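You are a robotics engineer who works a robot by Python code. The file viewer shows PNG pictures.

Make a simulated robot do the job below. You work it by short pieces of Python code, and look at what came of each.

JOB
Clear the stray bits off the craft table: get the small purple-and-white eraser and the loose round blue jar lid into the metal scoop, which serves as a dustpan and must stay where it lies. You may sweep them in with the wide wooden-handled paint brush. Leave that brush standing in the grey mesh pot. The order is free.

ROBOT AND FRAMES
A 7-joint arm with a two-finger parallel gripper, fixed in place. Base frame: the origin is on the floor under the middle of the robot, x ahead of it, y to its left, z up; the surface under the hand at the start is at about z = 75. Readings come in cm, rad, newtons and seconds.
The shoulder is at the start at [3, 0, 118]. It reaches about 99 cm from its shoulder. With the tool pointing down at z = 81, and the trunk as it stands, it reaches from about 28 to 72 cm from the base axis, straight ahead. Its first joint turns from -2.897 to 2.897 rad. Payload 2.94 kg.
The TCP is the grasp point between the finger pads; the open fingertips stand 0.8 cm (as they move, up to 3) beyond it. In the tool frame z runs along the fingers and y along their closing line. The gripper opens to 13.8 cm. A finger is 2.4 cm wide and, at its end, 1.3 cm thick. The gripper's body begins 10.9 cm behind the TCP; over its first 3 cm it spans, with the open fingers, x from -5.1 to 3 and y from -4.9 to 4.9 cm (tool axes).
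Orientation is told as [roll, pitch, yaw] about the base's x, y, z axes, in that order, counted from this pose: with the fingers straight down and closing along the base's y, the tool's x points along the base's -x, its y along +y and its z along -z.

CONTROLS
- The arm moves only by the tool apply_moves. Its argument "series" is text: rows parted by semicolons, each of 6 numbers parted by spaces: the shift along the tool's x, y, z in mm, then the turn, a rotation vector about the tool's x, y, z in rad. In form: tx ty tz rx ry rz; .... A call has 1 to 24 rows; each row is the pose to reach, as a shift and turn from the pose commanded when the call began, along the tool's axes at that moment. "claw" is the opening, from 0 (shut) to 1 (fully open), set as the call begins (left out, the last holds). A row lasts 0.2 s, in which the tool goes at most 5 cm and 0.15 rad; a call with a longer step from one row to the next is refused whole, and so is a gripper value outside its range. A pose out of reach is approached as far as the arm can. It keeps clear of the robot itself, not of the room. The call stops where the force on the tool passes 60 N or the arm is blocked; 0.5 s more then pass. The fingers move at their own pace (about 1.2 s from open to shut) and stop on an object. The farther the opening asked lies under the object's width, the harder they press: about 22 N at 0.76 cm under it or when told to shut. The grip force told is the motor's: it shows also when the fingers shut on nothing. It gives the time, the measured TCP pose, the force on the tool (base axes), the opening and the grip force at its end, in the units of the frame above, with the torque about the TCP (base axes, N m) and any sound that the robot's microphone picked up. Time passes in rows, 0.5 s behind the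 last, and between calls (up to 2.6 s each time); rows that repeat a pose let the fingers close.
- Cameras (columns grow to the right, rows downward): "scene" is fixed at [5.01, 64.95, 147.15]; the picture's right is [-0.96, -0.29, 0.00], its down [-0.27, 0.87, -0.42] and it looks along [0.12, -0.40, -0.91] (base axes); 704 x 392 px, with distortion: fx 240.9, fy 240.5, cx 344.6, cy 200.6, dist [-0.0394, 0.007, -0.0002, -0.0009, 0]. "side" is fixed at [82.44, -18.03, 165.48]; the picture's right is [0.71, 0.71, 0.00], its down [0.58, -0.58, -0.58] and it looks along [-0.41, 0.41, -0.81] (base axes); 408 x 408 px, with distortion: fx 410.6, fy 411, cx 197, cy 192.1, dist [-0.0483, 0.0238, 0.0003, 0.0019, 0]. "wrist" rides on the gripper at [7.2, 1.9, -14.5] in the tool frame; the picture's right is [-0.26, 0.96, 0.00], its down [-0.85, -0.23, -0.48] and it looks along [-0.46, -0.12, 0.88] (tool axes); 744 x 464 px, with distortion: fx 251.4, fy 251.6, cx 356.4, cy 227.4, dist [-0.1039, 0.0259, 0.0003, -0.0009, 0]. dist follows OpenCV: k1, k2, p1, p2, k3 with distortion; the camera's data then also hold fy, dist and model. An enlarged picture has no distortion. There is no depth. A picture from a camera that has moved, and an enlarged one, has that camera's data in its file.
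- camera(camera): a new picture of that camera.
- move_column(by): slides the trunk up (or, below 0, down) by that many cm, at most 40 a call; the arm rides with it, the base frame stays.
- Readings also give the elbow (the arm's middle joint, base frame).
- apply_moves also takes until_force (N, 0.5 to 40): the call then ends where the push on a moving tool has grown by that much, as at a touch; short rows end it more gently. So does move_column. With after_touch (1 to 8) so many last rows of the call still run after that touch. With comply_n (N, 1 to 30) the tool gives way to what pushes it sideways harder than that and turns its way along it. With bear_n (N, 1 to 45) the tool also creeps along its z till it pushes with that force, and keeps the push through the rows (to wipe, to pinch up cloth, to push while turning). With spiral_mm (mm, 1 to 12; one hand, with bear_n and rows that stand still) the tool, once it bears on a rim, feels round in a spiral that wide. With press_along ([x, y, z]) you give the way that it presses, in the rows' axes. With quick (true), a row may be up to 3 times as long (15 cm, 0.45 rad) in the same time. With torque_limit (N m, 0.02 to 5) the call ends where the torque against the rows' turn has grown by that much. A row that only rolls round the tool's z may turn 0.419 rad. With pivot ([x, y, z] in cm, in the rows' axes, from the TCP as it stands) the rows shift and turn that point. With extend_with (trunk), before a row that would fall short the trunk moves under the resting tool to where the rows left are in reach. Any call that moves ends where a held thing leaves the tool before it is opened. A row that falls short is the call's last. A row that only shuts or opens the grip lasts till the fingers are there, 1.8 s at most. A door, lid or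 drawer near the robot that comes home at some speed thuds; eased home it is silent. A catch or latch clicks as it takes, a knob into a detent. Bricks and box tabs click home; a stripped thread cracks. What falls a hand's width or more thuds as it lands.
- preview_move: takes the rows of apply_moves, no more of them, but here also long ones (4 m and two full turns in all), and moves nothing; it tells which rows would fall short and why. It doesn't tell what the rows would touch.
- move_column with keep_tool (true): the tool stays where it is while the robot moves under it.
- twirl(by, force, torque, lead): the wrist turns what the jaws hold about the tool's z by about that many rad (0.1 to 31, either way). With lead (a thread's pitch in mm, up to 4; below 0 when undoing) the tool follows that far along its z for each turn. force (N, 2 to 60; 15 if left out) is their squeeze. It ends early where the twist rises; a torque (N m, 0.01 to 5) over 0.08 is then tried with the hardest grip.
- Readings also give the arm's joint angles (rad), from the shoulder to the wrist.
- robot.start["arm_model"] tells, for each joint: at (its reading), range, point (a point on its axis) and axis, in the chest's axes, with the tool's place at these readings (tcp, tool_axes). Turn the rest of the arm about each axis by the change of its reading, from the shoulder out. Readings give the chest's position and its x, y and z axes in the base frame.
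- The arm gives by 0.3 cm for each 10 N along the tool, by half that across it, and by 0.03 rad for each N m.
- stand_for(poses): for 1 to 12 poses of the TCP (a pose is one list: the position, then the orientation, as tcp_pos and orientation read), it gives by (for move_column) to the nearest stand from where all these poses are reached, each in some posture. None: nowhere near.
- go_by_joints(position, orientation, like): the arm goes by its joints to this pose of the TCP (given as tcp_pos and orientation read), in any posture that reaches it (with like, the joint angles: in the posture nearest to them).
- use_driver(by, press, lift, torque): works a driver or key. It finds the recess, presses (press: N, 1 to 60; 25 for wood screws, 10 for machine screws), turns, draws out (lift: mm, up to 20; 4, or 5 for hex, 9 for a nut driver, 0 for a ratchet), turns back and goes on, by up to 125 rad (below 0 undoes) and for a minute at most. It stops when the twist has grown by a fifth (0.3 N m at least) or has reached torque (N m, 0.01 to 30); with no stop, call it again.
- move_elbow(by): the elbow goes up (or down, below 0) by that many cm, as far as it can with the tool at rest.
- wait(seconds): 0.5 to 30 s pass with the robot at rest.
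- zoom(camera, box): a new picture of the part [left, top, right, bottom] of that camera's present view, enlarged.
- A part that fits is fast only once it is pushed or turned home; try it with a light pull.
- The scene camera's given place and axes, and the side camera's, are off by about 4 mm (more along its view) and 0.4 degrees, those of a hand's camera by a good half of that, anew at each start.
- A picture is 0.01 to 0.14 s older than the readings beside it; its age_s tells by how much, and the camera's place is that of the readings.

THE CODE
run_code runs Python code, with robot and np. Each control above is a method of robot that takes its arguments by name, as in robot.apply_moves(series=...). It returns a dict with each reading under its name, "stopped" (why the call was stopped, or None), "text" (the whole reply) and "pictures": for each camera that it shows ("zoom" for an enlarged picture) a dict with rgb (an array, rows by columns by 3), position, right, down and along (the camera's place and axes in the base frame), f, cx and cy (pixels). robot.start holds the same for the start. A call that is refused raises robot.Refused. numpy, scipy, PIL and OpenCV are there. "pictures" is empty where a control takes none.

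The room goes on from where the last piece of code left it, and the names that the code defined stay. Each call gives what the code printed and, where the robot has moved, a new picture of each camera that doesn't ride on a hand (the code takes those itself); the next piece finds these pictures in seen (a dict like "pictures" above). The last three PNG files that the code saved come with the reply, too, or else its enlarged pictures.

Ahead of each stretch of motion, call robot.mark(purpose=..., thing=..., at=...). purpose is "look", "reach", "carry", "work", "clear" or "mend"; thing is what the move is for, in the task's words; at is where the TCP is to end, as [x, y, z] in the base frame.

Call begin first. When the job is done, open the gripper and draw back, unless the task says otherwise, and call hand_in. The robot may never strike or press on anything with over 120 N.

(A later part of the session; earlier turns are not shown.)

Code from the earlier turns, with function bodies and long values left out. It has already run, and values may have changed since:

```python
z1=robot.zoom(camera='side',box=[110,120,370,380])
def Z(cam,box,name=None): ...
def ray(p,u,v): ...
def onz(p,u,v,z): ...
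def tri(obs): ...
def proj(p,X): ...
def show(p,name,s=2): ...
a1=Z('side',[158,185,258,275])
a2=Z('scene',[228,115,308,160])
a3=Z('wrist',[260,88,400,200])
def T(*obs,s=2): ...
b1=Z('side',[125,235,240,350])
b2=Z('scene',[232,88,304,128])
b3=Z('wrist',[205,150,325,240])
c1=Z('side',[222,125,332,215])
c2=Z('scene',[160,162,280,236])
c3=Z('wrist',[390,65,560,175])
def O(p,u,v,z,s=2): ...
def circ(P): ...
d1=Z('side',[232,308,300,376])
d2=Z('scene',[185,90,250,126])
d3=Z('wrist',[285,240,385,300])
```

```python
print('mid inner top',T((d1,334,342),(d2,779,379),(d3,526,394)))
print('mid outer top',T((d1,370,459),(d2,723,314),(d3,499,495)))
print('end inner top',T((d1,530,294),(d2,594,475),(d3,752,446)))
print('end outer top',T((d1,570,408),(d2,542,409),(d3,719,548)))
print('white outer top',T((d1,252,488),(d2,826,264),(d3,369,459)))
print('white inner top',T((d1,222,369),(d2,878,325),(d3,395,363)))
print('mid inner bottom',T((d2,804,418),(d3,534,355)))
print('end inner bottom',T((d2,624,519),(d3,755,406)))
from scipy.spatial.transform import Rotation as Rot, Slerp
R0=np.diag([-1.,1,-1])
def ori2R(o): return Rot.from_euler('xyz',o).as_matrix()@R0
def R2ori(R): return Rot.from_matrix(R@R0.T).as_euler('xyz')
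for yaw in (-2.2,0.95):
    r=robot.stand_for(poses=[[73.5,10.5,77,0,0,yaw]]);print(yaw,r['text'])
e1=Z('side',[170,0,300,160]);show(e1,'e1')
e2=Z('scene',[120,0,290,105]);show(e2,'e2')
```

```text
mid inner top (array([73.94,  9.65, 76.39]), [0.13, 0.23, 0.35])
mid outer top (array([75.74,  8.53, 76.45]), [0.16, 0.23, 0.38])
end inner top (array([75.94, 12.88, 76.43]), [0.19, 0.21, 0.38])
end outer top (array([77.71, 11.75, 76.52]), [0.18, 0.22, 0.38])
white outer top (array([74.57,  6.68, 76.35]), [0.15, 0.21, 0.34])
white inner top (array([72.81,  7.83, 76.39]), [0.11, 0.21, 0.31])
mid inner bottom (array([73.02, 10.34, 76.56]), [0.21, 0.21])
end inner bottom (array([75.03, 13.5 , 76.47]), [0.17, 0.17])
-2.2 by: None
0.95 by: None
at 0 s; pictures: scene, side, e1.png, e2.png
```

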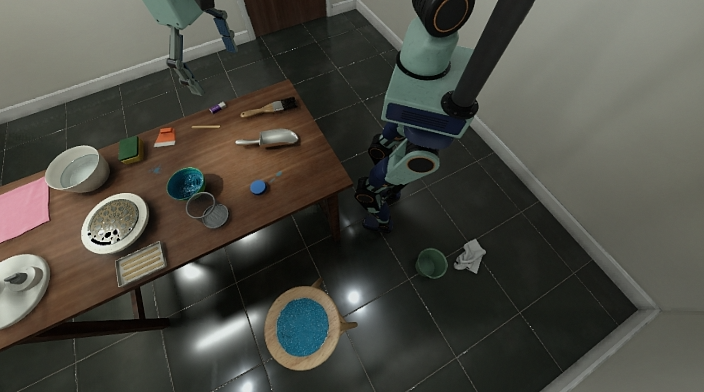

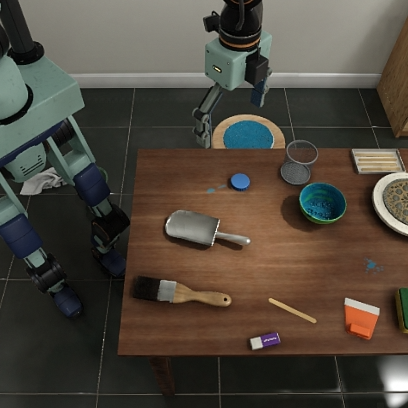

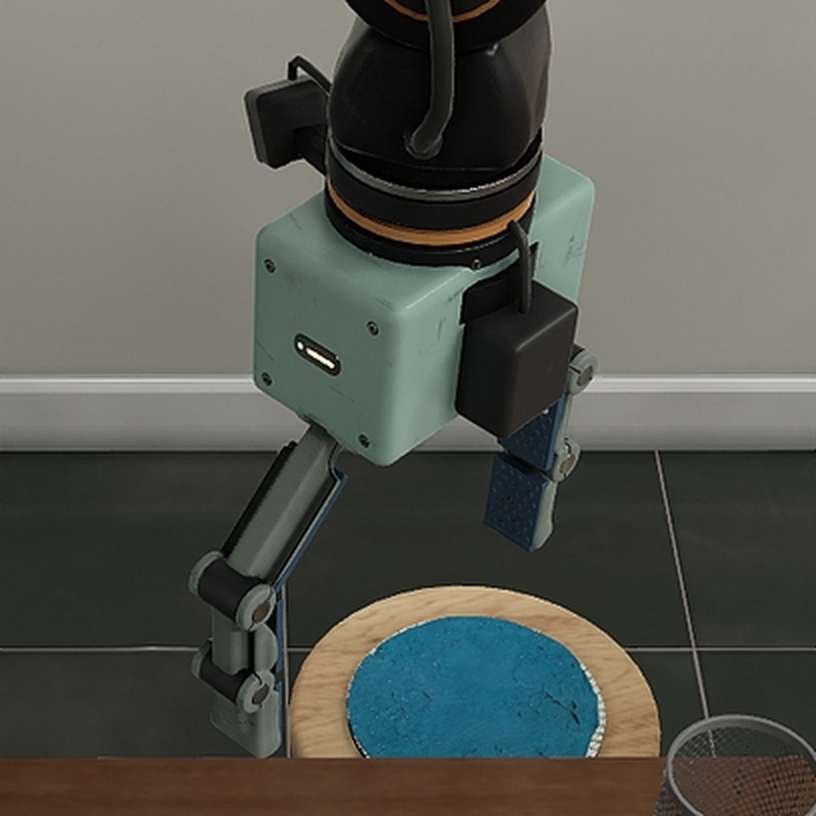

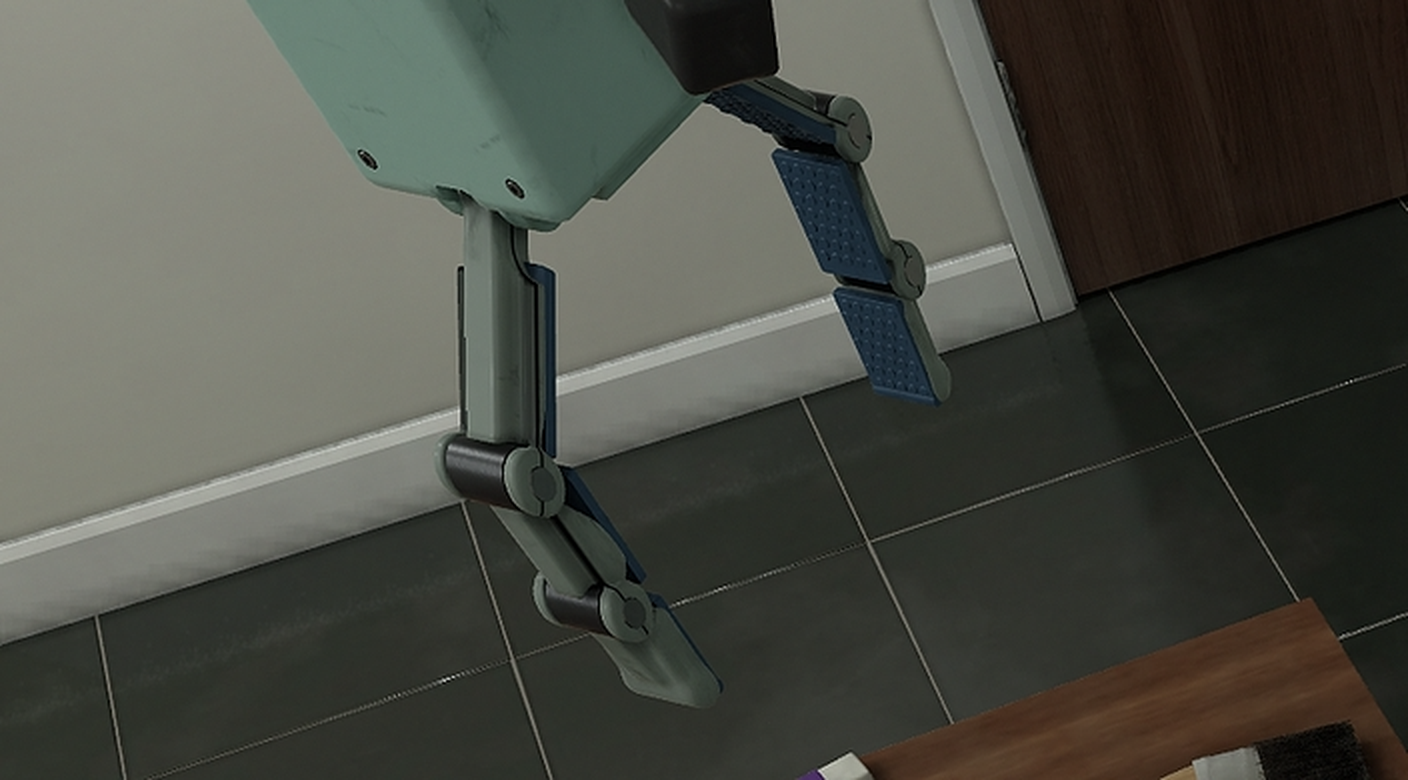

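```python
from scipy.optimize import least_squares
# bundle adjustment with priors on the three cameras
PTS={
'bcL':[('side',a1,501,320),('scene',a2,566,518),('wrist',a3,881,519)],
'bcR':[('side',a1,440,536),('scene',a2,576,297),('wrist',a3,680,707)],
'hole':[('side',b1,711,454),('scene',b2,239,503),('wrist',b3,1188,796)],
'f1':[('side',b1,367,331),('scene',b2,824,450),('wrist',b3,779,405)],
'f2':[('side',b1,343,472),('scene',b2,778,288),('wrist',b3,671,567)],
'lid':[('side',c1,135,488),('scene',c2,1111,262),('wrist',c3,251,309)],
'rim':[('side',c1,594,274),('scene',c2,504,450),('wrist',c3,1054,576)],
'pbase':[('side',c1,543,430),('scene',c2,664,566),('wrist',c3,838,533)],
'e1':[('side',d1,334,342),('scene',d2,779,379),('wrist',d3,526,394)],
'e2':[('side',d1,370,459),('scene',d2,723,314),('wrist',d3,499,495)],
'e3':[('side',d1,530,294),('scene',d2,594,475),('wrist',d3,752,446)],
'e4':[('side',d1,570,408),('scene',d2,542,409),('wrist',d3,719,548)],
'e5':[('side',d1,252,488),('scene',d2,826,264),('wrist',d3,369,459)],
'e6':[('side',d1,222,369),('scene',d2,878,325),('wrist',d3,395,363)],
'paint':[('side',a1,433,86),('scene',c2,1330,127)],
}
CI={'side':0,'scene':1,'wrist':2}
CORR=np.zeros((3,6))
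def fix(cam,p,C=None):
    c=(CORR if C is None else C)[CI[cam]]
    M=np.stack([p['right'],p['down'],p['along']],1)
    M2=M@Rot.from_rotvec(c[3:]).as_matrix()
    q=dict(p);q['position']=p['position']+M@c[:3];q['right'],q['down'],q['along']=M2.T
    return q
def BA():
    global CORR,XP
    names=list(PTS)
    X0=[T(*[(p,u,v) for c,p,u,v in PTS[n]])[0] for n in names]
    sig=np.array([[.3,.3,.5,.005,.005,.005],[.3,.3,.5,.005,.005,.005],[.17,.17,.3,.003,.003,.003]])
    def res(x):
        C=x[:18].reshape(3,6)*sig;r=list(x[:18])
        for i,n in enumerate(names):
            X=x[18+3*i:21+3*i]
            for c,p,u,v in PTS[n]:
                q=fix(c,p,C);d=(X-q['position'])@q['along']
                r+=list((proj(q,X)[0]-[(u+.5)/2-.5,(v+.5)/2-.5])*d/p['f']/0.07)
        return np.array(r)
    s=least_squares(res,np.r_[np.zeros(18),np.ravel(X0)])
    CORR=s.x[:18].reshape(3,6)*sig
    XP={n:s.x[18+3*i:21+3*i] for i,n in enumerate(names)}
    print('cost',s.cost,len(s.fun));print(s.x[:18].reshape(3,6))
    for n in names:print(n,XP[n])
BA()
A1,A2,A3=fix('side',a1),fix('scene',a2),fix('wrist',a3)
def dens(P,n=30):
    P=np.array(P,float);return np.vstack([np.linspace(P[i],P[i+1],n,endpoint=False) for i in range(len(P)-1)])
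L1=dens([(501,320),(400,288),(300,259),(250,249),(190,245),(150,252),(110,278),(80,315),(68,350)])
L2=dens([(566,518),(700,502),(850,481),(930,474),(1000,478),(1090,487),(1150,481),(1200,452),(1218,415)])
L3=[(881,519),(800,420),(700,305),(620,212),(560,140),(520,105),(470,91),(420,103),(392,135)]
R1=dens([(440,536),(340,513),(240,488),(160,468),(105,455),(72,430),(59,390),(62,360),(68,350)])
R2=dens([(576,297),(700,275),(850,250),(920,243),(1000,250),(1090,272),(1160,315),(1210,370),(1218,415)])
R3=[(680,707),(600,637),(520,565),(440,482),(380,400),(345,330),(337,255),(355,175),(392,135)]
So=(XP['bcL']+XP['bcR'])/2
lat=XP['bcL']-XP['bcR'];lat[2]=0;lat/=np.linalg.norm(lat);sax=np.array([-lat[1],lat[0],0])
print(So,lat,sax,np.degrees(np.arctan2(-sax[1],-sax[0])))
for W,C1,C2 in((L3,L1,L2),(R3,R1,R2)):
    for u,v in W:
        best=min(((np.min(np.linalg.norm(C1-2*proj(A1,O(A3,u,v,z))[0],axis=1))**2+np.min(np.linalg.norm(C2-2*proj(A2,O(A3,u,v,z))[0],axis=1))**2,z) for z in np.arange(75,80.5,.05)))
        X=O(A3,u,v,best[1]);print(X,'s,l',round((X-So)@sax,2),round((X-So)@lat,2),round(best[0]**.5,1))
    print()
E1,E2=fix('side',e1),fix('scene',e2)
print('right finger joint1',T((E1,262,611),(E2,856,130)),'joint2',T((E1,260,697),(E2,913,271)),'tip',T((E1,277,755),(E2,938,405)))
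print('left finger joint1',T((E1,584,374),(E2,543,486)),'joint2',T((E1,568,463),(E2,637,613)),'tip',T((E1,531,551),(E2,722,692)))
```

```text
cost 6.400700865103498 106
[[ 0.18 -0.56  0.1   0.67  0.45 -0.23]
 [ 0.28  0.6   0.4   0.14 -0.55 -0.62]
 [-0.36  0.45  0.22  0.56 -0.3   0.46]]
bcL [48.67 24.04 79.54]
bcR [51.92 17.93 78.19]
hole [63.01 10.81 76.95]
f1 [52.25  5.93 76.93]
f2 [55.06  2.11 76.86]
lid [43.3  38.18 77.06]
rim [51.98 51.5  85.21]
pbase [51.98 51.48 76.41]
e1 [73.78 10.   76.62]
e2 [75.58  8.89 76.68]
e3 [75.78 13.22 76.66]
e4 [77.55 12.09 76.73]
e5 [74.41  7.05 76.59]
e6 [72.66  8.19 76.63]
paint [39.32 30.92 75.75]
[50.29 20.99 78.87] [-0.47  0.88  0.  ] [-0.88 -0.47  0.  ] 27.985811431427344
[48.71 24.06 79.5 ] s,l -0.04 3.45 3.1
[46.2  22.93 79.55] s,l 2.71 3.64 2.4
[43.39 21.58 79.65] s,l 5.82 3.76 3.4
[41.23 20.48 79.3 ] s,l 8.24 3.8 1.8
[39.6  19.62 78.65] s,l 10.08 3.81 0.9
[38.75 18.94 78.15] s,l 11.15 3.62 1.9
[38.2  17.91 77.65] s,l 12.13 2.96 3.8
[38.09 16.66 77.1 ] s,l 12.8 1.9 3.3
[38.48 15.65 76.4 ] s,l 12.94 0.83 2.6

[51.91 17.97 78.2 ] s,l -0.01 -3.43 4.5
[49.8  16.68 78.2 ] s,l 2.46 -3.57 1.5
[47.71 15.45 78.2 ] s,l 4.88 -3.68 3.3
[45.47 14.34 78.15] s,l 7.37 -3.6 2.3
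[43.48 13.54 77.55] s,l 9.51 -3.38 1.1
[41.9 13.2 77. ] s,l 11.06 -2.94 1.9
[40.4  13.53 76.55] s,l 12.23 -1.95 2.0
[39.   14.55 76.45] s,l 12.99 -0.38 1.2
[38.47 15.61 76.25] s,l 12.96 0.8 15.8

right finger joint1 (array([ 47.91,  17.74, 117.27]), [0.87, 0.87]) joint2 (array([ 47.91,  17.76, 113.17]), [0.87, 0.87]) tip (array([ 48.01,  18.85, 109.37]), [0.73, 0.73])
left finger joint1 (array([ 47.94,  34.61, 117.22]), [0.78, 0.78]) joint2 (array([ 47.91,  34.5 , 113.17]), [0.87, 0.87]) tip (array([ 47.82,  33.38, 109.47]), [0.72, 0.72])
at 0 s; pictures: none, as the robot has not moved
```

```python
from scipy.interpolate import PchipInterpolator, BSpline
def RY(yaw,lean=0):
    # yaw in deg; lean>0: the fingers point toward the yaw direction
    return Rot.from_euler('z',yaw,degrees=True).as_matrix()@Rot.from_euler('y',-lean,degrees=True).as_matrix()@R0
S={'p':np.array([47.98,26.38,110.52]),'R':RY(0),'yl':(0.,0.)}
def rows(poses,p0=None,Rc=None):
    p0=S['p'] if p0 is None else p0;Rc=S['R'] if Rc is None else Rc
    out=[]
    for p,R in poses:
        t=Rc.T@(np.array(p)-p0)*10;rv=Rot.from_matrix(Rc.T@R).as_rotvec()
        out.append(' '.join(['%.2f'%a for a in t]+['%.4f'%a for a in rv]))
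    return '; '.join(out)
def path(ctrl,vmax=4.2,wmax=0.125,nmin=2,start=None):
    # ctrl: list of [x,y,z,yaw,lean] control points of a smooth B-spline from the present pose
    st=np.r_[S['p'],S['yl']] if start is None else np.array(start,float)
    C=np.vstack([st,np.array(ctrl,float)]);k=min(2,len(C)-1);n=len(C)
    sp=BSpline(np.r_[[0]*k,np.linspace(0,1,n-k+1),[1]*k],C,k)
    u=np.linspace(0,1,600);Q=sp(u);d=np.diff(Q,axis=0)
    c=np.r_[0,np.cumsum(np.maximum(np.linalg.norm(d[:,:3],axis=1)/vmax,np.radians(np.linalg.norm(d[:,3:],axis=1))/wmax)+1e-9)]
    N=max(nmin,int(np.ceil(c[-1]+2)))
    v=np.minimum(1,np.minimum(np.arange(1,N+1),np.arange(N,0,-1))/3);s=np.cumsum(v)/v.sum()*c[-1]
    return sp(np.interp(s,c,u))
def poses(Q): return [(q[:3],RY(q[3],q[4])) for q in Q]
def brief(r):
    print({k:r[k] for k in('stopped','time','tcp_pos','orientation','ft_force','ft_torque','grip_width','finger_force','joint angles','chest position') if k in r})
    for l in r['text'].split('\n'):
        if 'sound' in l.lower() or 'heard' in l.lower():print(l)
def run(Q,**kw):
    r=robot.apply_moves(series=rows(poses(Q)),**kw)
    q=Q[-1];S['p']=np.array(q[:3]);S['R']=RY(q[3],q[4]);S['yl']=(q[3],q[4])
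    brief(r);print('cmd',S['p'],np.round(R2ori(S['R']),3).tolist(),'err',np.array(r['tcp_pos'])-S['p'])
    return r
Re=RY(58.1,16)
tipE=np.array([75.12,10.17,75.9]);gE=tipE-3.0*Re[:,2];preE=gE-4.5*Re[:,2]
print(gE,preE)
Q=path([np.r_[preE-12*Re[:,2],52,15],np.r_[preE,58.1,16]]);print(len(Q));print(Q)
print(robot.preview_move(series=rows(poses(list(Q)+[np.r_[gE,58.1,16]])))['text'])
# whole job, coarse
job=[np.r_[preE,58.1,16],np.r_[gE,58.1,16],[70,10,88,55,16],[47,19,88,28,16],[46.5,19,80,28,16],[46,19,88,28,12],[43.3,38.2,86,73,0],[43.3,38.2,78.7,73,0],[43.3,38.2,86,73,0],[43,17,86,118,0],[43,17,80,118,0],[43,17,88,118,0],[61,9,84,36,-20],[60,8.6,78.7,36,-20],[57,14,98,38,-10],[47,44,105,45,55],[48,47.5,91.5,45,50]]
print(robot.preview_move(series=rows(poses(np.array(job,float))))['text'])
```

```text
[74.68  9.47 78.78] [74.03  8.41 83.11]
13
[[ 48.88  25.61 109.93   1.92   0.55]
 [ 50.67  24.09 108.73   5.77   1.66]
 [ 53.36  21.84 106.87  11.54   3.32]
 [ 56.02  19.64 104.93  17.29   4.96]
 [ 58.67  17.51 102.89  23.02   6.59]
 [ 61.29  15.45 100.75  28.73   8.21]
 [ 63.87  13.49  98.46  34.38   9.8 ]
 [ 66.39  11.68  96.    39.96  11.34]
 [ 68.8   10.08  93.3   45.38  12.83]
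 [ 71.04   8.81  90.29  50.52  14.19]
 [ 72.91   8.12  86.87  55.02  15.33]
 [ 73.77   8.18  84.38  57.3   15.85]
 [ 74.03   8.41  83.11  58.1   16.  ]]
every row is in reach
every row is in reach
at 0 s; pictures: scene, side
```

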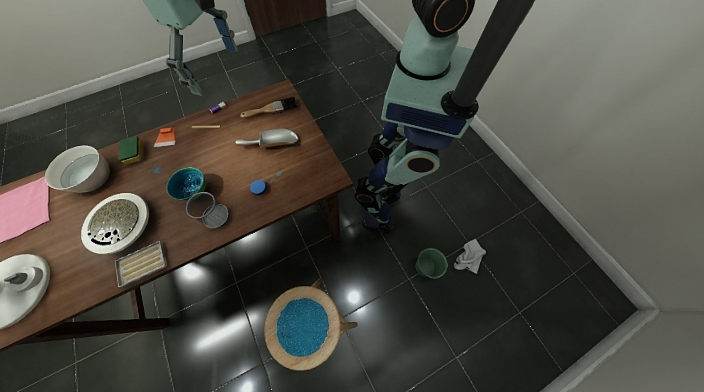

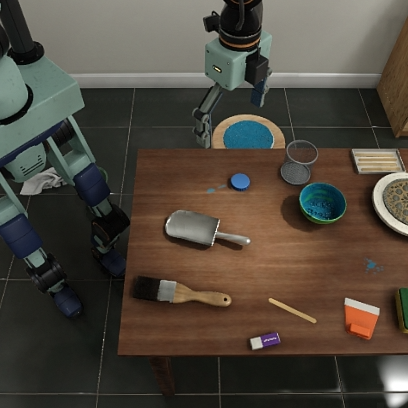

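```python
robot.mark(purpose='reach',thing='small purple-and-white eraser',at=gE.round(1).tolist())
r=run(Q,claw=0.32)
w1=robot.camera(camera='wrist')['pictures']['wrist'];show(w1,'w1')
def ZA(cam,X,half,name):
    p=robot.camera(camera=cam)['pictures'][cam];u,v=proj(p,X)[0];H,W=p['rgb'].shape[:2]
    hw=half*W/H
    u=min(max(u,hw),W-hw);v=min(max(v,half),H-half)
    q=Z(cam,[int(u-hw),int(v-half),int(u+hw),int(v+half)]);show(q,name);return q
f3=ZA('wrist',[74.8,9.6,78],55,'f3')
f2=ZA('scene',[74.8,9.6,79],30,'f2')
```

```text
{'stopped': None, 'time': 3.1, 'tcp_pos': [74.02, 8.14, 83.1], 'orientation': [0.0, -0.276, 1.015], 'ft_force': [0.2, 0.1, 0.2], 'ft_torque': [0.0, -0.01, 0.01], 'grip_width': 4.45, 'finger_force': 0.0, 'joint angles': [0.105, 1.311, 0.337, 0.833, -0.112, 0.874, -0.986], 'chest position': [-0.03, 0.07, 117.88]}
cmd [74.03  8.41 83.11] [-0.0, -0.279, 1.014] err [-0.01 -0.27 -0.01]
at 3 s; pictures: scene, side, w1.png, f3.png, f2.png
```

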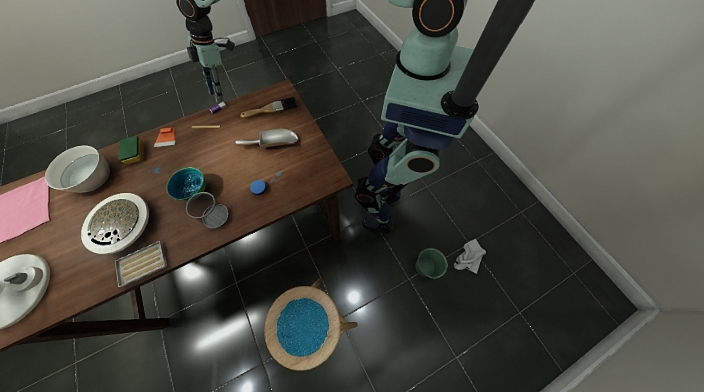

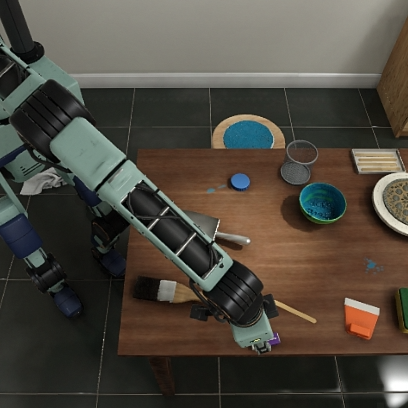

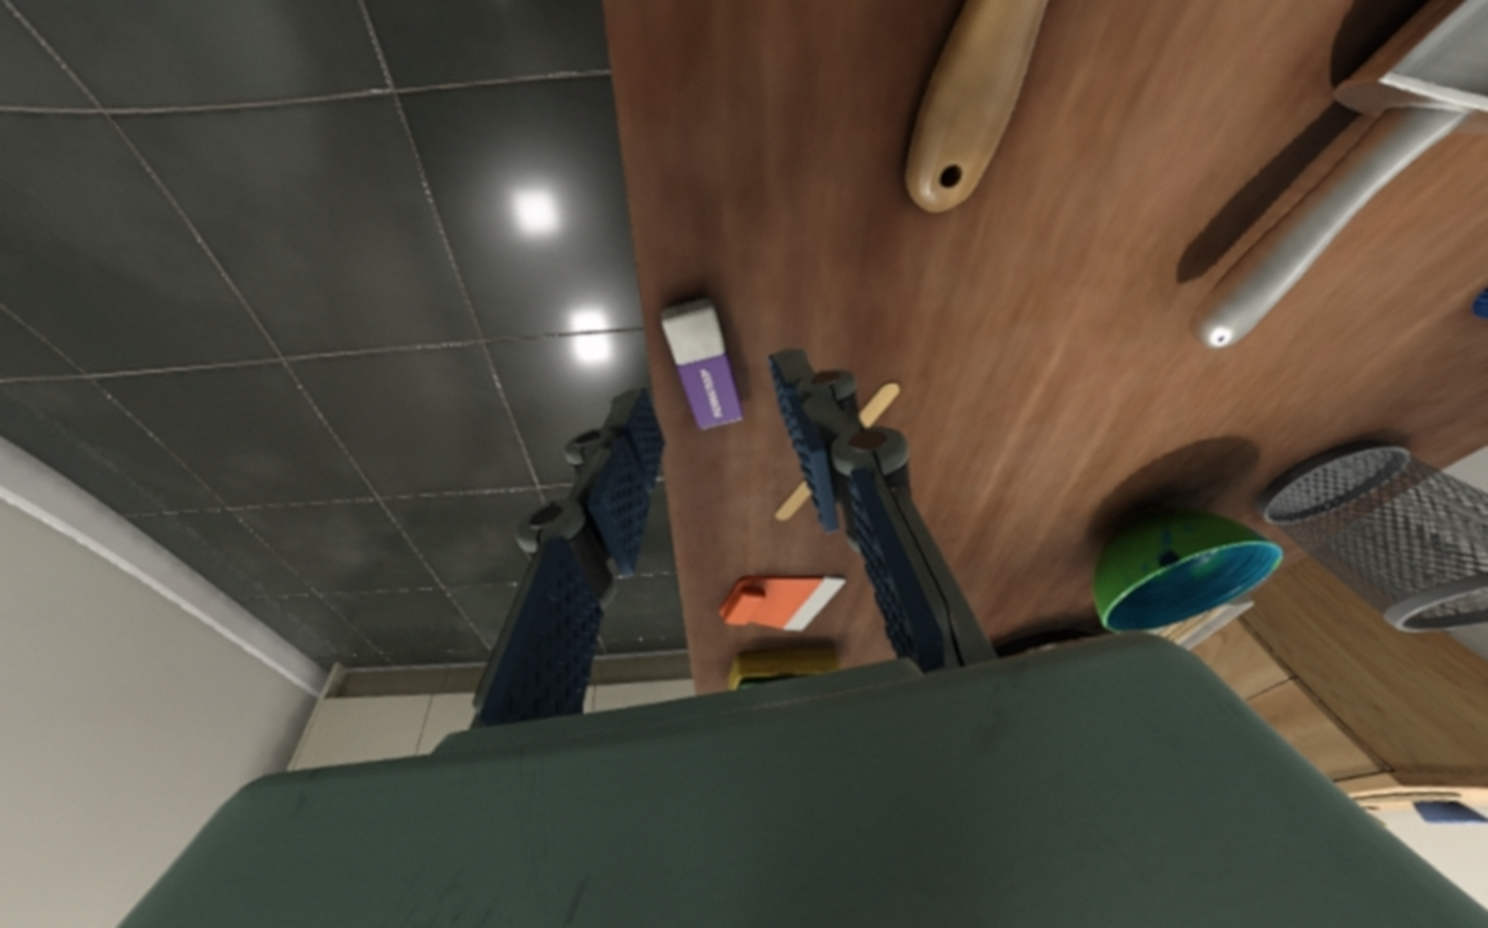

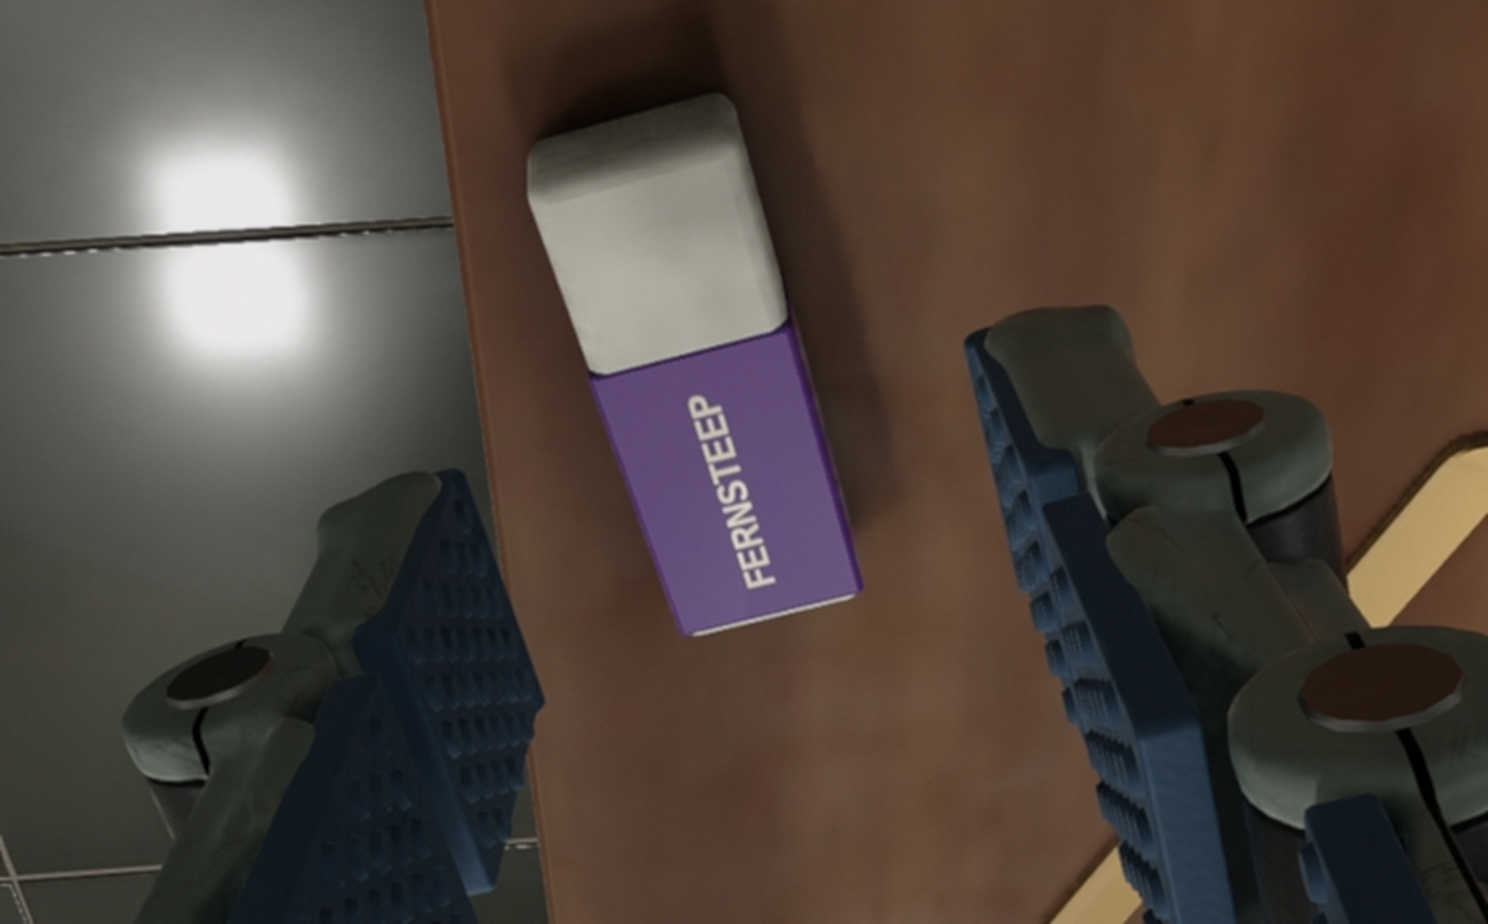

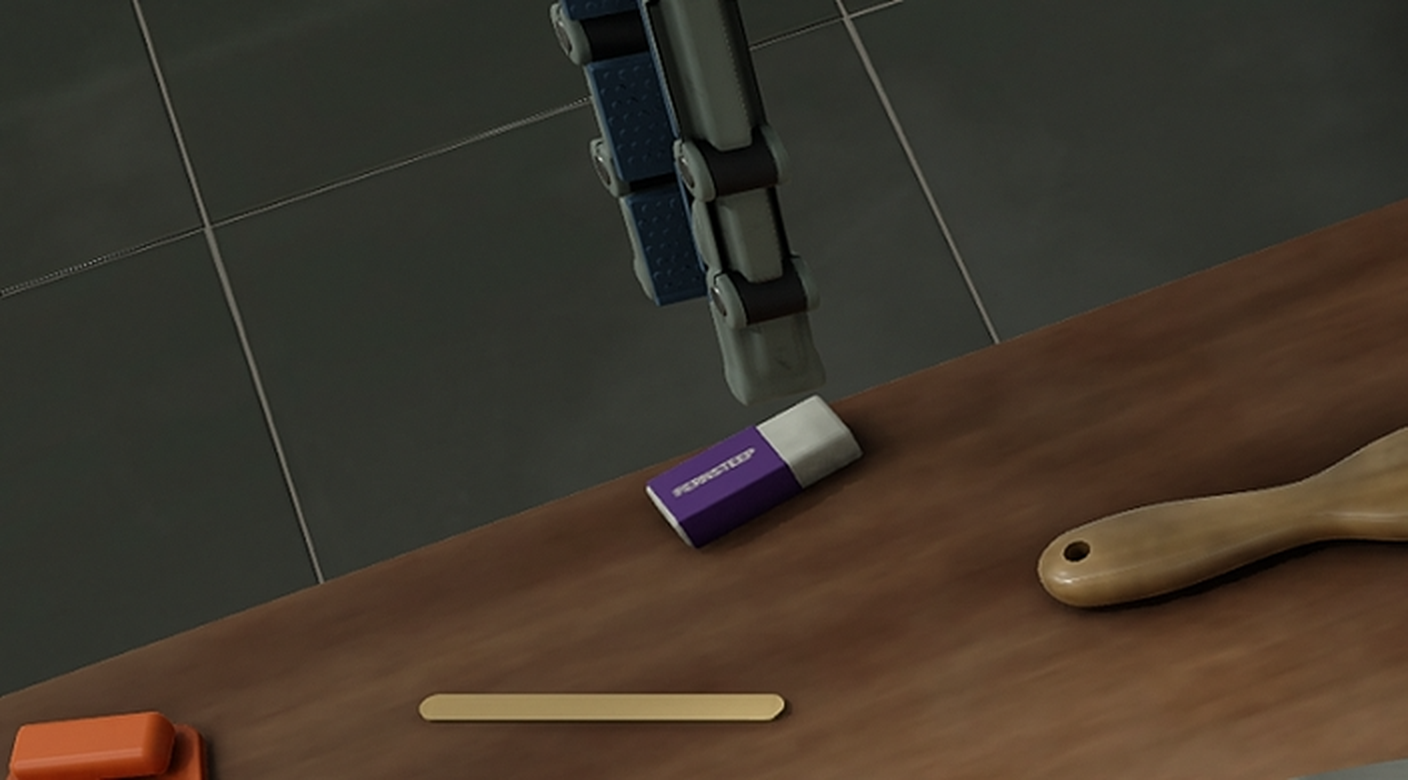

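```python
PTS['e1'].append(('wrist',f3,786,328));PTS['e2'].append(('wrist',f3,591,378));PTS['e3'].append(('wrist',f3,857,591));PTS['e4'].append(('wrist',f3,683,634))
PTS['hole'].append(('wrist',w1,951,177))
PTS['bcR'].append(('wrist',w1,1383,80))
PTS['tipOuterFar']=[('wrist',f3,543,704),('scene',f2,661,305)]
BA()
rr=robot.camera(camera='wrist');print(rr.keys(),f3['position'],w1['position'],rr['pictures']['wrist']['position'])
pm=np.array(r['tcp_pos']);Rm=ori2R(r['orientation'])
print('cam expected',pm+Rm@[7.2,1.9,-14.5])
print('tip in tool',Rm.T@(XP['tipOuterFar']-pm))
F3=fix('wrist',f3)
for P in (f3,F3):
  for u,v in((462,472),(543,704),(966,340)):
    o,d=ray(P,u/2,v/2);o=Rm.T@(o-pm);d=Rm.T@d;print(o+d*(3-o[2])/d[2])
# eraser thickness
D2=fix('scene',d2);D3=fix('wrist',d3)
for z in (75.0,75.2,75.4,75.6):
    print(z,2*proj(D2,[*XP['e1'][:2],z]),(804,418),2*proj(D3,[*XP['e1'][:2],z]),(534,355))
```

```text
cost 9.248320999199692 122
[[ 0.12  0.14 -1.02  0.08  0.69 -0.25]
 [ 0.4   1.29  0.06 -0.07 -0.6  -0.61]
 [-0.17  1.07  1.17  0.55 -0.32  0.58]]
bcL [48.97 23.97 78.93]
bcR [52.25 17.81 77.54]
hole [63.43 10.61 76.3 ]
f1 [52.57  5.7  76.29]
f2 [55.41  1.84 76.22]
lid [43.57 38.24 76.4 ]
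rim [52.32 51.67 84.66]
pbase [52.33 51.66 75.75]
e1 [74.3   9.82 76.  ]
e2 [76.11  8.68 76.03]
e3 [76.33 13.05 76.01]
e4 [78.12 11.9  76.07]
e5 [74.94  6.82 75.94]
e6 [73.17  7.98 75.98]
paint [39.55 30.91 75.07]
tipOuterFar [76.92  8.67 80.55]
dict_keys(['stopped', 'text', 'taken', 'pictures']) [66.63  0.03 94.98] [66.63  0.03 94.98] [66.63  0.03 94.98]
cam expected [66.67 -0.1  95.09]
tip in tool [-1.21 -2.18  2.99]
[ 1.36 -2.11  3.  ]
[-1.06 -2.12  3.  ]
[1.37 2.5  3.  ]
[ 1.16 -2.17  3.  ]
[-1.22 -2.18  3.  ]
[1.16 2.37 3.  ]
75.0 [[800.97 417.53]] (804, 418) [[534.38 355.39]] (534, 355)
75.2 [[796.08 409.59]] (804, 418) [[532.85 362.61]] (534, 355)
75.4 [[791.18 401.62]] (804, 418) [[531.31 369.88]] (534, 355)
75.6 [[786.25 393.63]] (804, 418) [[529.76 377.19]] (534, 355)
at 3 s; pictures: none, as the robot has not moved
```

```python
tipE=np.array([75.66,10.07,75.45]);gE=tipE-3.0*Re[:,2]
robot.mark(purpose='reach',thing='small purple-and-white eraser',at=gE.round(1).tolist())
Q=path([np.r_[gE-2.5*Re[:,2],58.1,16],np.r_[gE,58.1,16]],vmax=1.8)
r=run(Q)
g3=ZA('wrist',tipE,55,'g3')
g2=ZA('scene',tipE+[0,0,1],30,'g2')
```

```text
{'stopped': None, 'time': 4.7, 'tcp_pos': [75.23, 9.25, 78.25], 'orientation': [0.001, -0.28, 1.013], 'ft_force': [0.0, -0.1, 0.4], 'ft_torque': [0.01, -0.01, 0.02], 'grip_width': 4.45, 'finger_force': 0.1, 'joint angles': [0.059, 1.475, 0.333, 0.627, -0.113, 0.909, -1.0], 'chest position': [-0.03, 0.07, 117.88]}
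cmd [75.22  9.37 78.33] [-0.0, -0.279, 1.014] err [ 0.01 -0.12 -0.08]
at 5 s; pictures: scene, side, g3.png, g2.png
```

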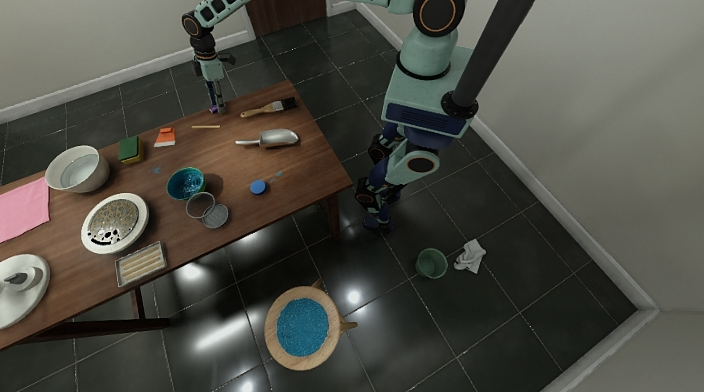

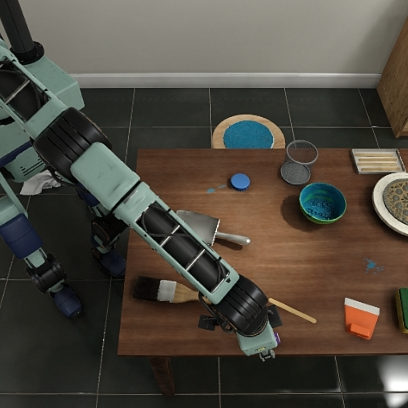

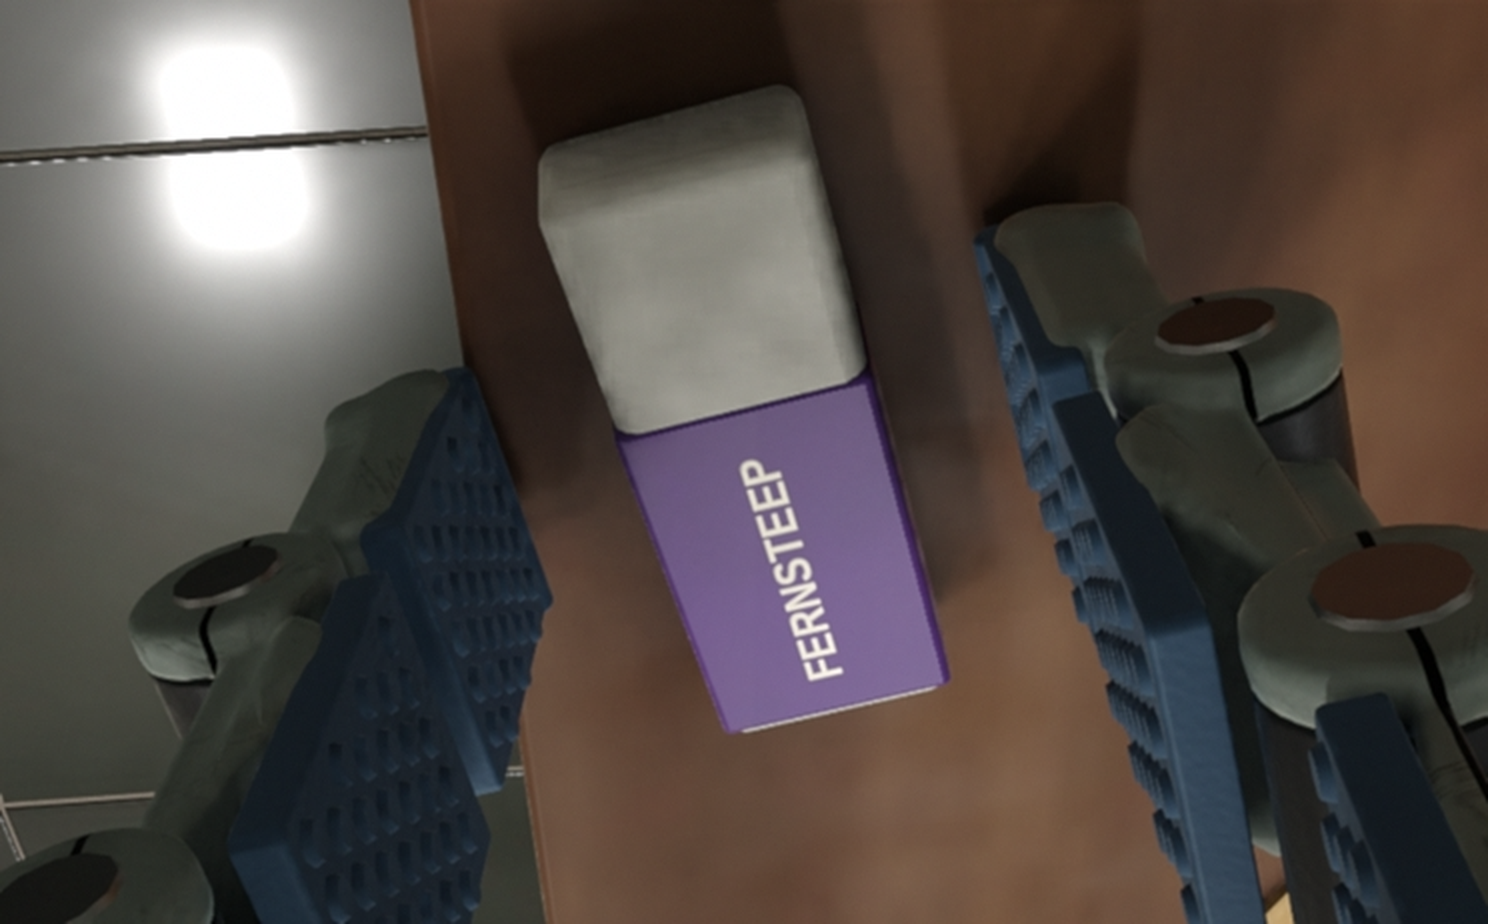

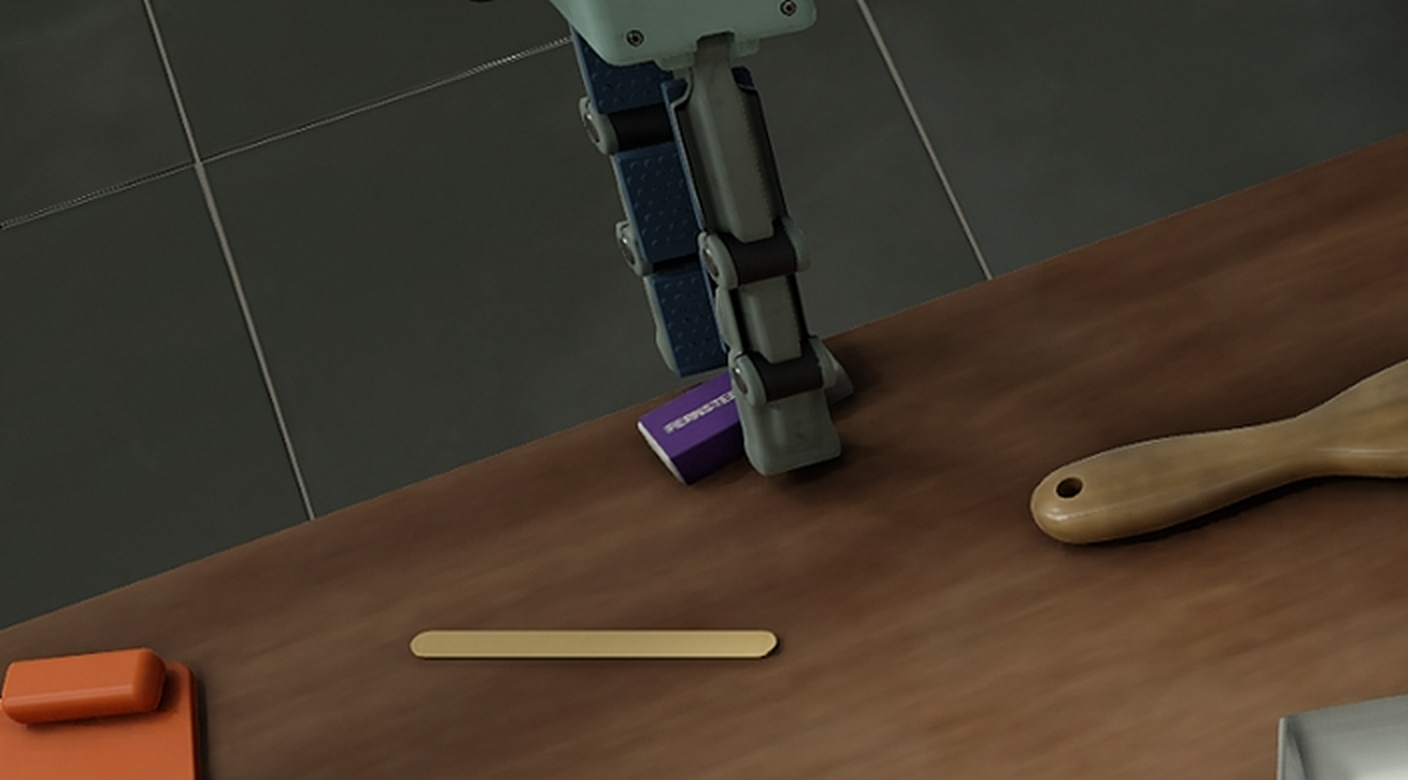

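```python
r=robot.apply_moves(series='0 0 0 0 0 0',claw=0.11);brief(r)
h3=ZA('wrist',tipE,55,'h3')
PTS['e1'].append(('wrist',g3,864,378));PTS['e2'].append(('wrist',g3,617,438));PTS['e3'].append(('wrist',g3,943,683));PTS['e4'].append(('wrist',g3,728,733))
BA()
A1,A2,A3=fix('side',a1),fix('scene',a2),fix('wrist',a3)
So=(XP['bcL']+XP['bcR'])/2
lat=XP['bcL']-XP['bcR'];lat[2]=0;lat/=np.linalg.norm(lat);sax=np.array([-lat[1],lat[0],0])
print(So,lat,sax,np.degrees(np.arctan2(-sax[1],-sax[0])))
RIM=[]
for W,C1,C2 in((L3,L1,L2),(R3,R1,R2)):
    for u,v in W:
        best=min(((np.min(np.linalg.norm(C1-2*proj(A1,O(A3,u,v,z))[0],axis=1))**2+np.min(np.linalg.norm(C2-2*proj(A2,O(A3,u,v,z))[0],axis=1))**2,z) for z in np.arange(75,80.5,.05)))
        X=O(A3,u,v,best[1]);RIM.append(X);print(X,'s,l',round((X-So)@sax,2),round((X-So)@lat,2),round(best[0]**.5,1))
    print()
# cross-section from the back wall's outline
W1=fix('wrist',w1)
for P,pts in((W1,[(1383,80),(1350,84),(1334,95),(1350,108),(1380,117),(1460,133)]),(A1,[(440,536),(456,515),(466,490),(492,410),(503,370),(504,340)]),(A2,[(570,535),(585,562),(605,570)])):
    for u,v in pts:
        o,d=ray(P,u/2,v/2);X=o+d*((So-o)@sax)/(d@sax);print('l,z',round((X-So)@lat,2),round(X[2],2))
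    print()
```

```text
{'stopped': None, 'time': 5.8, 'tcp_pos': [75.23, 9.25, 78.26], 'orientation': [0.001, -0.28, 1.013], 'ft_force': [-0.3, -0.9, 0.6], 'ft_torque': [0.0, -0.02, 0.04], 'grip_width': 2.22, 'finger_force': 17.2, 'joint angles': [0.059, 1.475, 0.333, 0.627, -0.113, 0.909, -1.0], 'chest position': [-0.02, 0.07, 117.87]}
cost 11.781520624912805 130
[[ 0.09  0.17 -0.98  0.13  0.71 -0.22]
 [ 0.38  1.28 -0.01 -0.2  -0.51 -0.63]
 [-0.35  1.05  1.22  0.83 -0.02  0.75]]
bcL [48.94 24.   78.89]
bcR [52.22 17.83 77.51]
hole [63.41 10.64 76.24]
f1 [52.54  5.73 76.24]
f2 [55.37  1.87 76.17]
lid [43.54 38.27 76.37]
rim [52.3  51.71 84.63]
pbase [52.31 51.7  75.72]
e1 [74.26  9.85 75.95]
e2 [76.09  8.71 75.97]
e3 [76.3  13.07 75.95]
e4 [78.1  11.92 76.  ]
e5 [74.91  6.85 75.88]
e6 [73.14  8.   75.92]
paint [39.52 30.94 75.04]
tipOuterFar [76.94  8.67 80.48]
[50.58 20.91 78.2 ] [-0.47  0.88  0.  ] [-0.88 -0.47  0.  ] 27.99301821982631
[48.99 24.01 78.85] s,l -0.05 3.49 3.4
[46.45 22.88 78.9 ] s,l 2.73 3.68 2.6
[43.61 21.51 79.  ] s,l 5.88 3.8 3.6
[41.44 20.41 78.65] s,l 8.31 3.85 1.8
[39.79 19.53 77.95] s,l 10.18 3.85 0.7
[38.93 18.87 77.5 ] s,l 11.25 3.66 2.5
[38.37 17.83 77.  ] s,l 12.23 3.0 4.1
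[38.27 16.56 76.45] s,l 12.91 1.94 3.3
[38.65 15.54 75.7 ] s,l 13.06 0.85 2.6

[52.22 17.86 77.5 ] s,l -0.02 -3.46 4.5
[50.08 16.58 77.55] s,l 2.48 -3.59 1.3
[47.97 15.34 77.55] s,l 4.92 -3.7 3.2
[45.72 14.21 77.45] s,l 7.44 -3.64 2.4
[43.71 13.4  76.85] s,l 9.6 -3.41 1.0
[42.11 13.06 76.3 ] s,l 11.17 -2.96 1.6
[40.6  13.39 75.85] s,l 12.35 -1.96 1.5
[39.18 14.43 75.75] s,l 13.11 -0.38 1.2
[38.64 15.5  75.55] s,l 13.08 0.82 16.2

l,z -3.46 77.5
l,z -3.02 76.41
l,z -1.58 75.1
l,z 0.17 74.61
l,z 1.32 74.91
l,z 3.43 76.0

l,z -3.28 77.14
l,z -1.16 74.7
l,z 0.08 74.12
l,z 3.21 73.91
l,z 4.46 74.37
l,z 4.15 76.68

l,z 3.74 78.63
l,z 3.69 77.66
l,z 2.79 76.22
at 6 s; pictures: scene, side, h3.png
```

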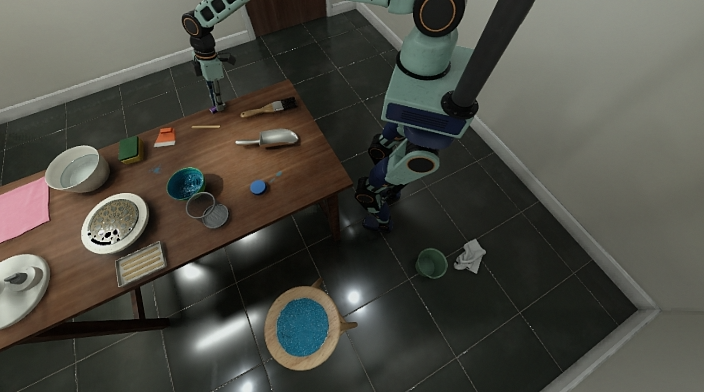

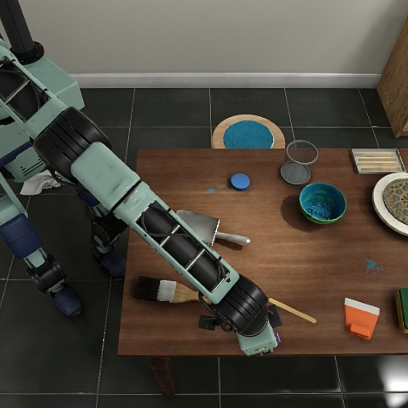

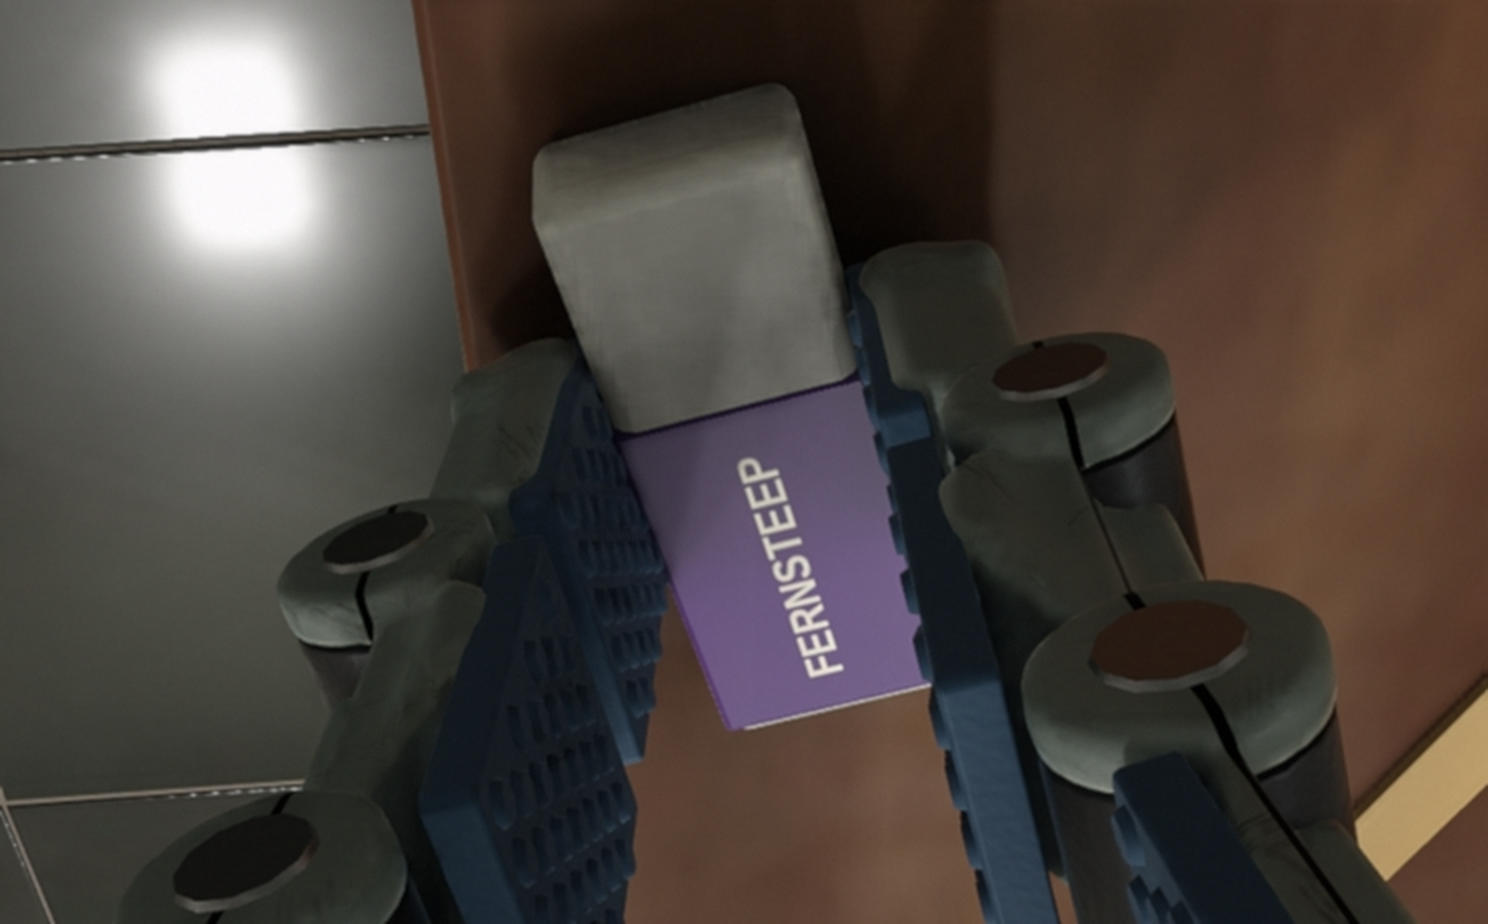

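```python
Rs=RY(28,16)
tipS=So+3.8*sax;tipS[2]=76.75;gS=tipS-3*Rs[:,2]
robot.mark(purpose='carry',thing='small purple-and-white eraser',at=gS.round(1).tolist())
preS=gS+[0,0,3.5]
Q=path([np.r_[gE+[-.7,-.5,9],57,16],np.r_[gS+[0,0,10],29,16],np.r_[preS,28,16]],vmax=3.8);print(Q)
r=run(Q)
w2=robot.camera(camera='wrist')['pictures']['wrist']
i3=ZA('wrist',So+6*sax,105,'i3')
i2=ZA('scene',So+4*sax,30,'i2')
i1=ZA('side',So+4*sax,50,'i1')
```

```text
[[75.05  9.32 79.58 57.88 16.  ]
 [74.24  9.42 81.97 56.96 16.  ]
 [71.9  10.02 84.84 54.5  16.  ]
 [68.76 10.99 86.69 51.29 16.  ]
 [65.31 12.14 87.77 47.82 16.  ]
 [61.78 13.36 88.36 44.27 16.  ]
 [58.21 14.61 88.62 40.7  16.  ]
 [54.64 15.87 88.6  37.08 16.  ]
 [51.11 17.12 88.07 33.43 16.  ]
 [47.9  18.25 86.48 29.94 16.  ]
 [46.64 18.69 84.38 28.34 16.  ]
 [46.5  18.74 83.13 28.   16.  ]]
{'stopped': None, 'time': 8.6, 'tcp_pos': [46.53, 18.66, 83.13], 'orientation': [0.0, -0.28, 0.494], 'ft_force': [-0.3, 0.2, 1.1], 'ft_torque': [0.0, 0.0, -0.01], 'grip_width': 2.22, 'finger_force': 17.8, 'joint angles': [-0.349, 0.749, 0.045, 2.117, 0.082, -0.002, -0.197], 'chest position': [-0.03, 0.07, 117.88]}
cmd [46.5  18.74 83.13] [0.0, -0.279, 0.489] err [ 0.03 -0.08 -0.  ]
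at 9 s; pictures: scene, side, i3.png, i2.png, i1.png
```

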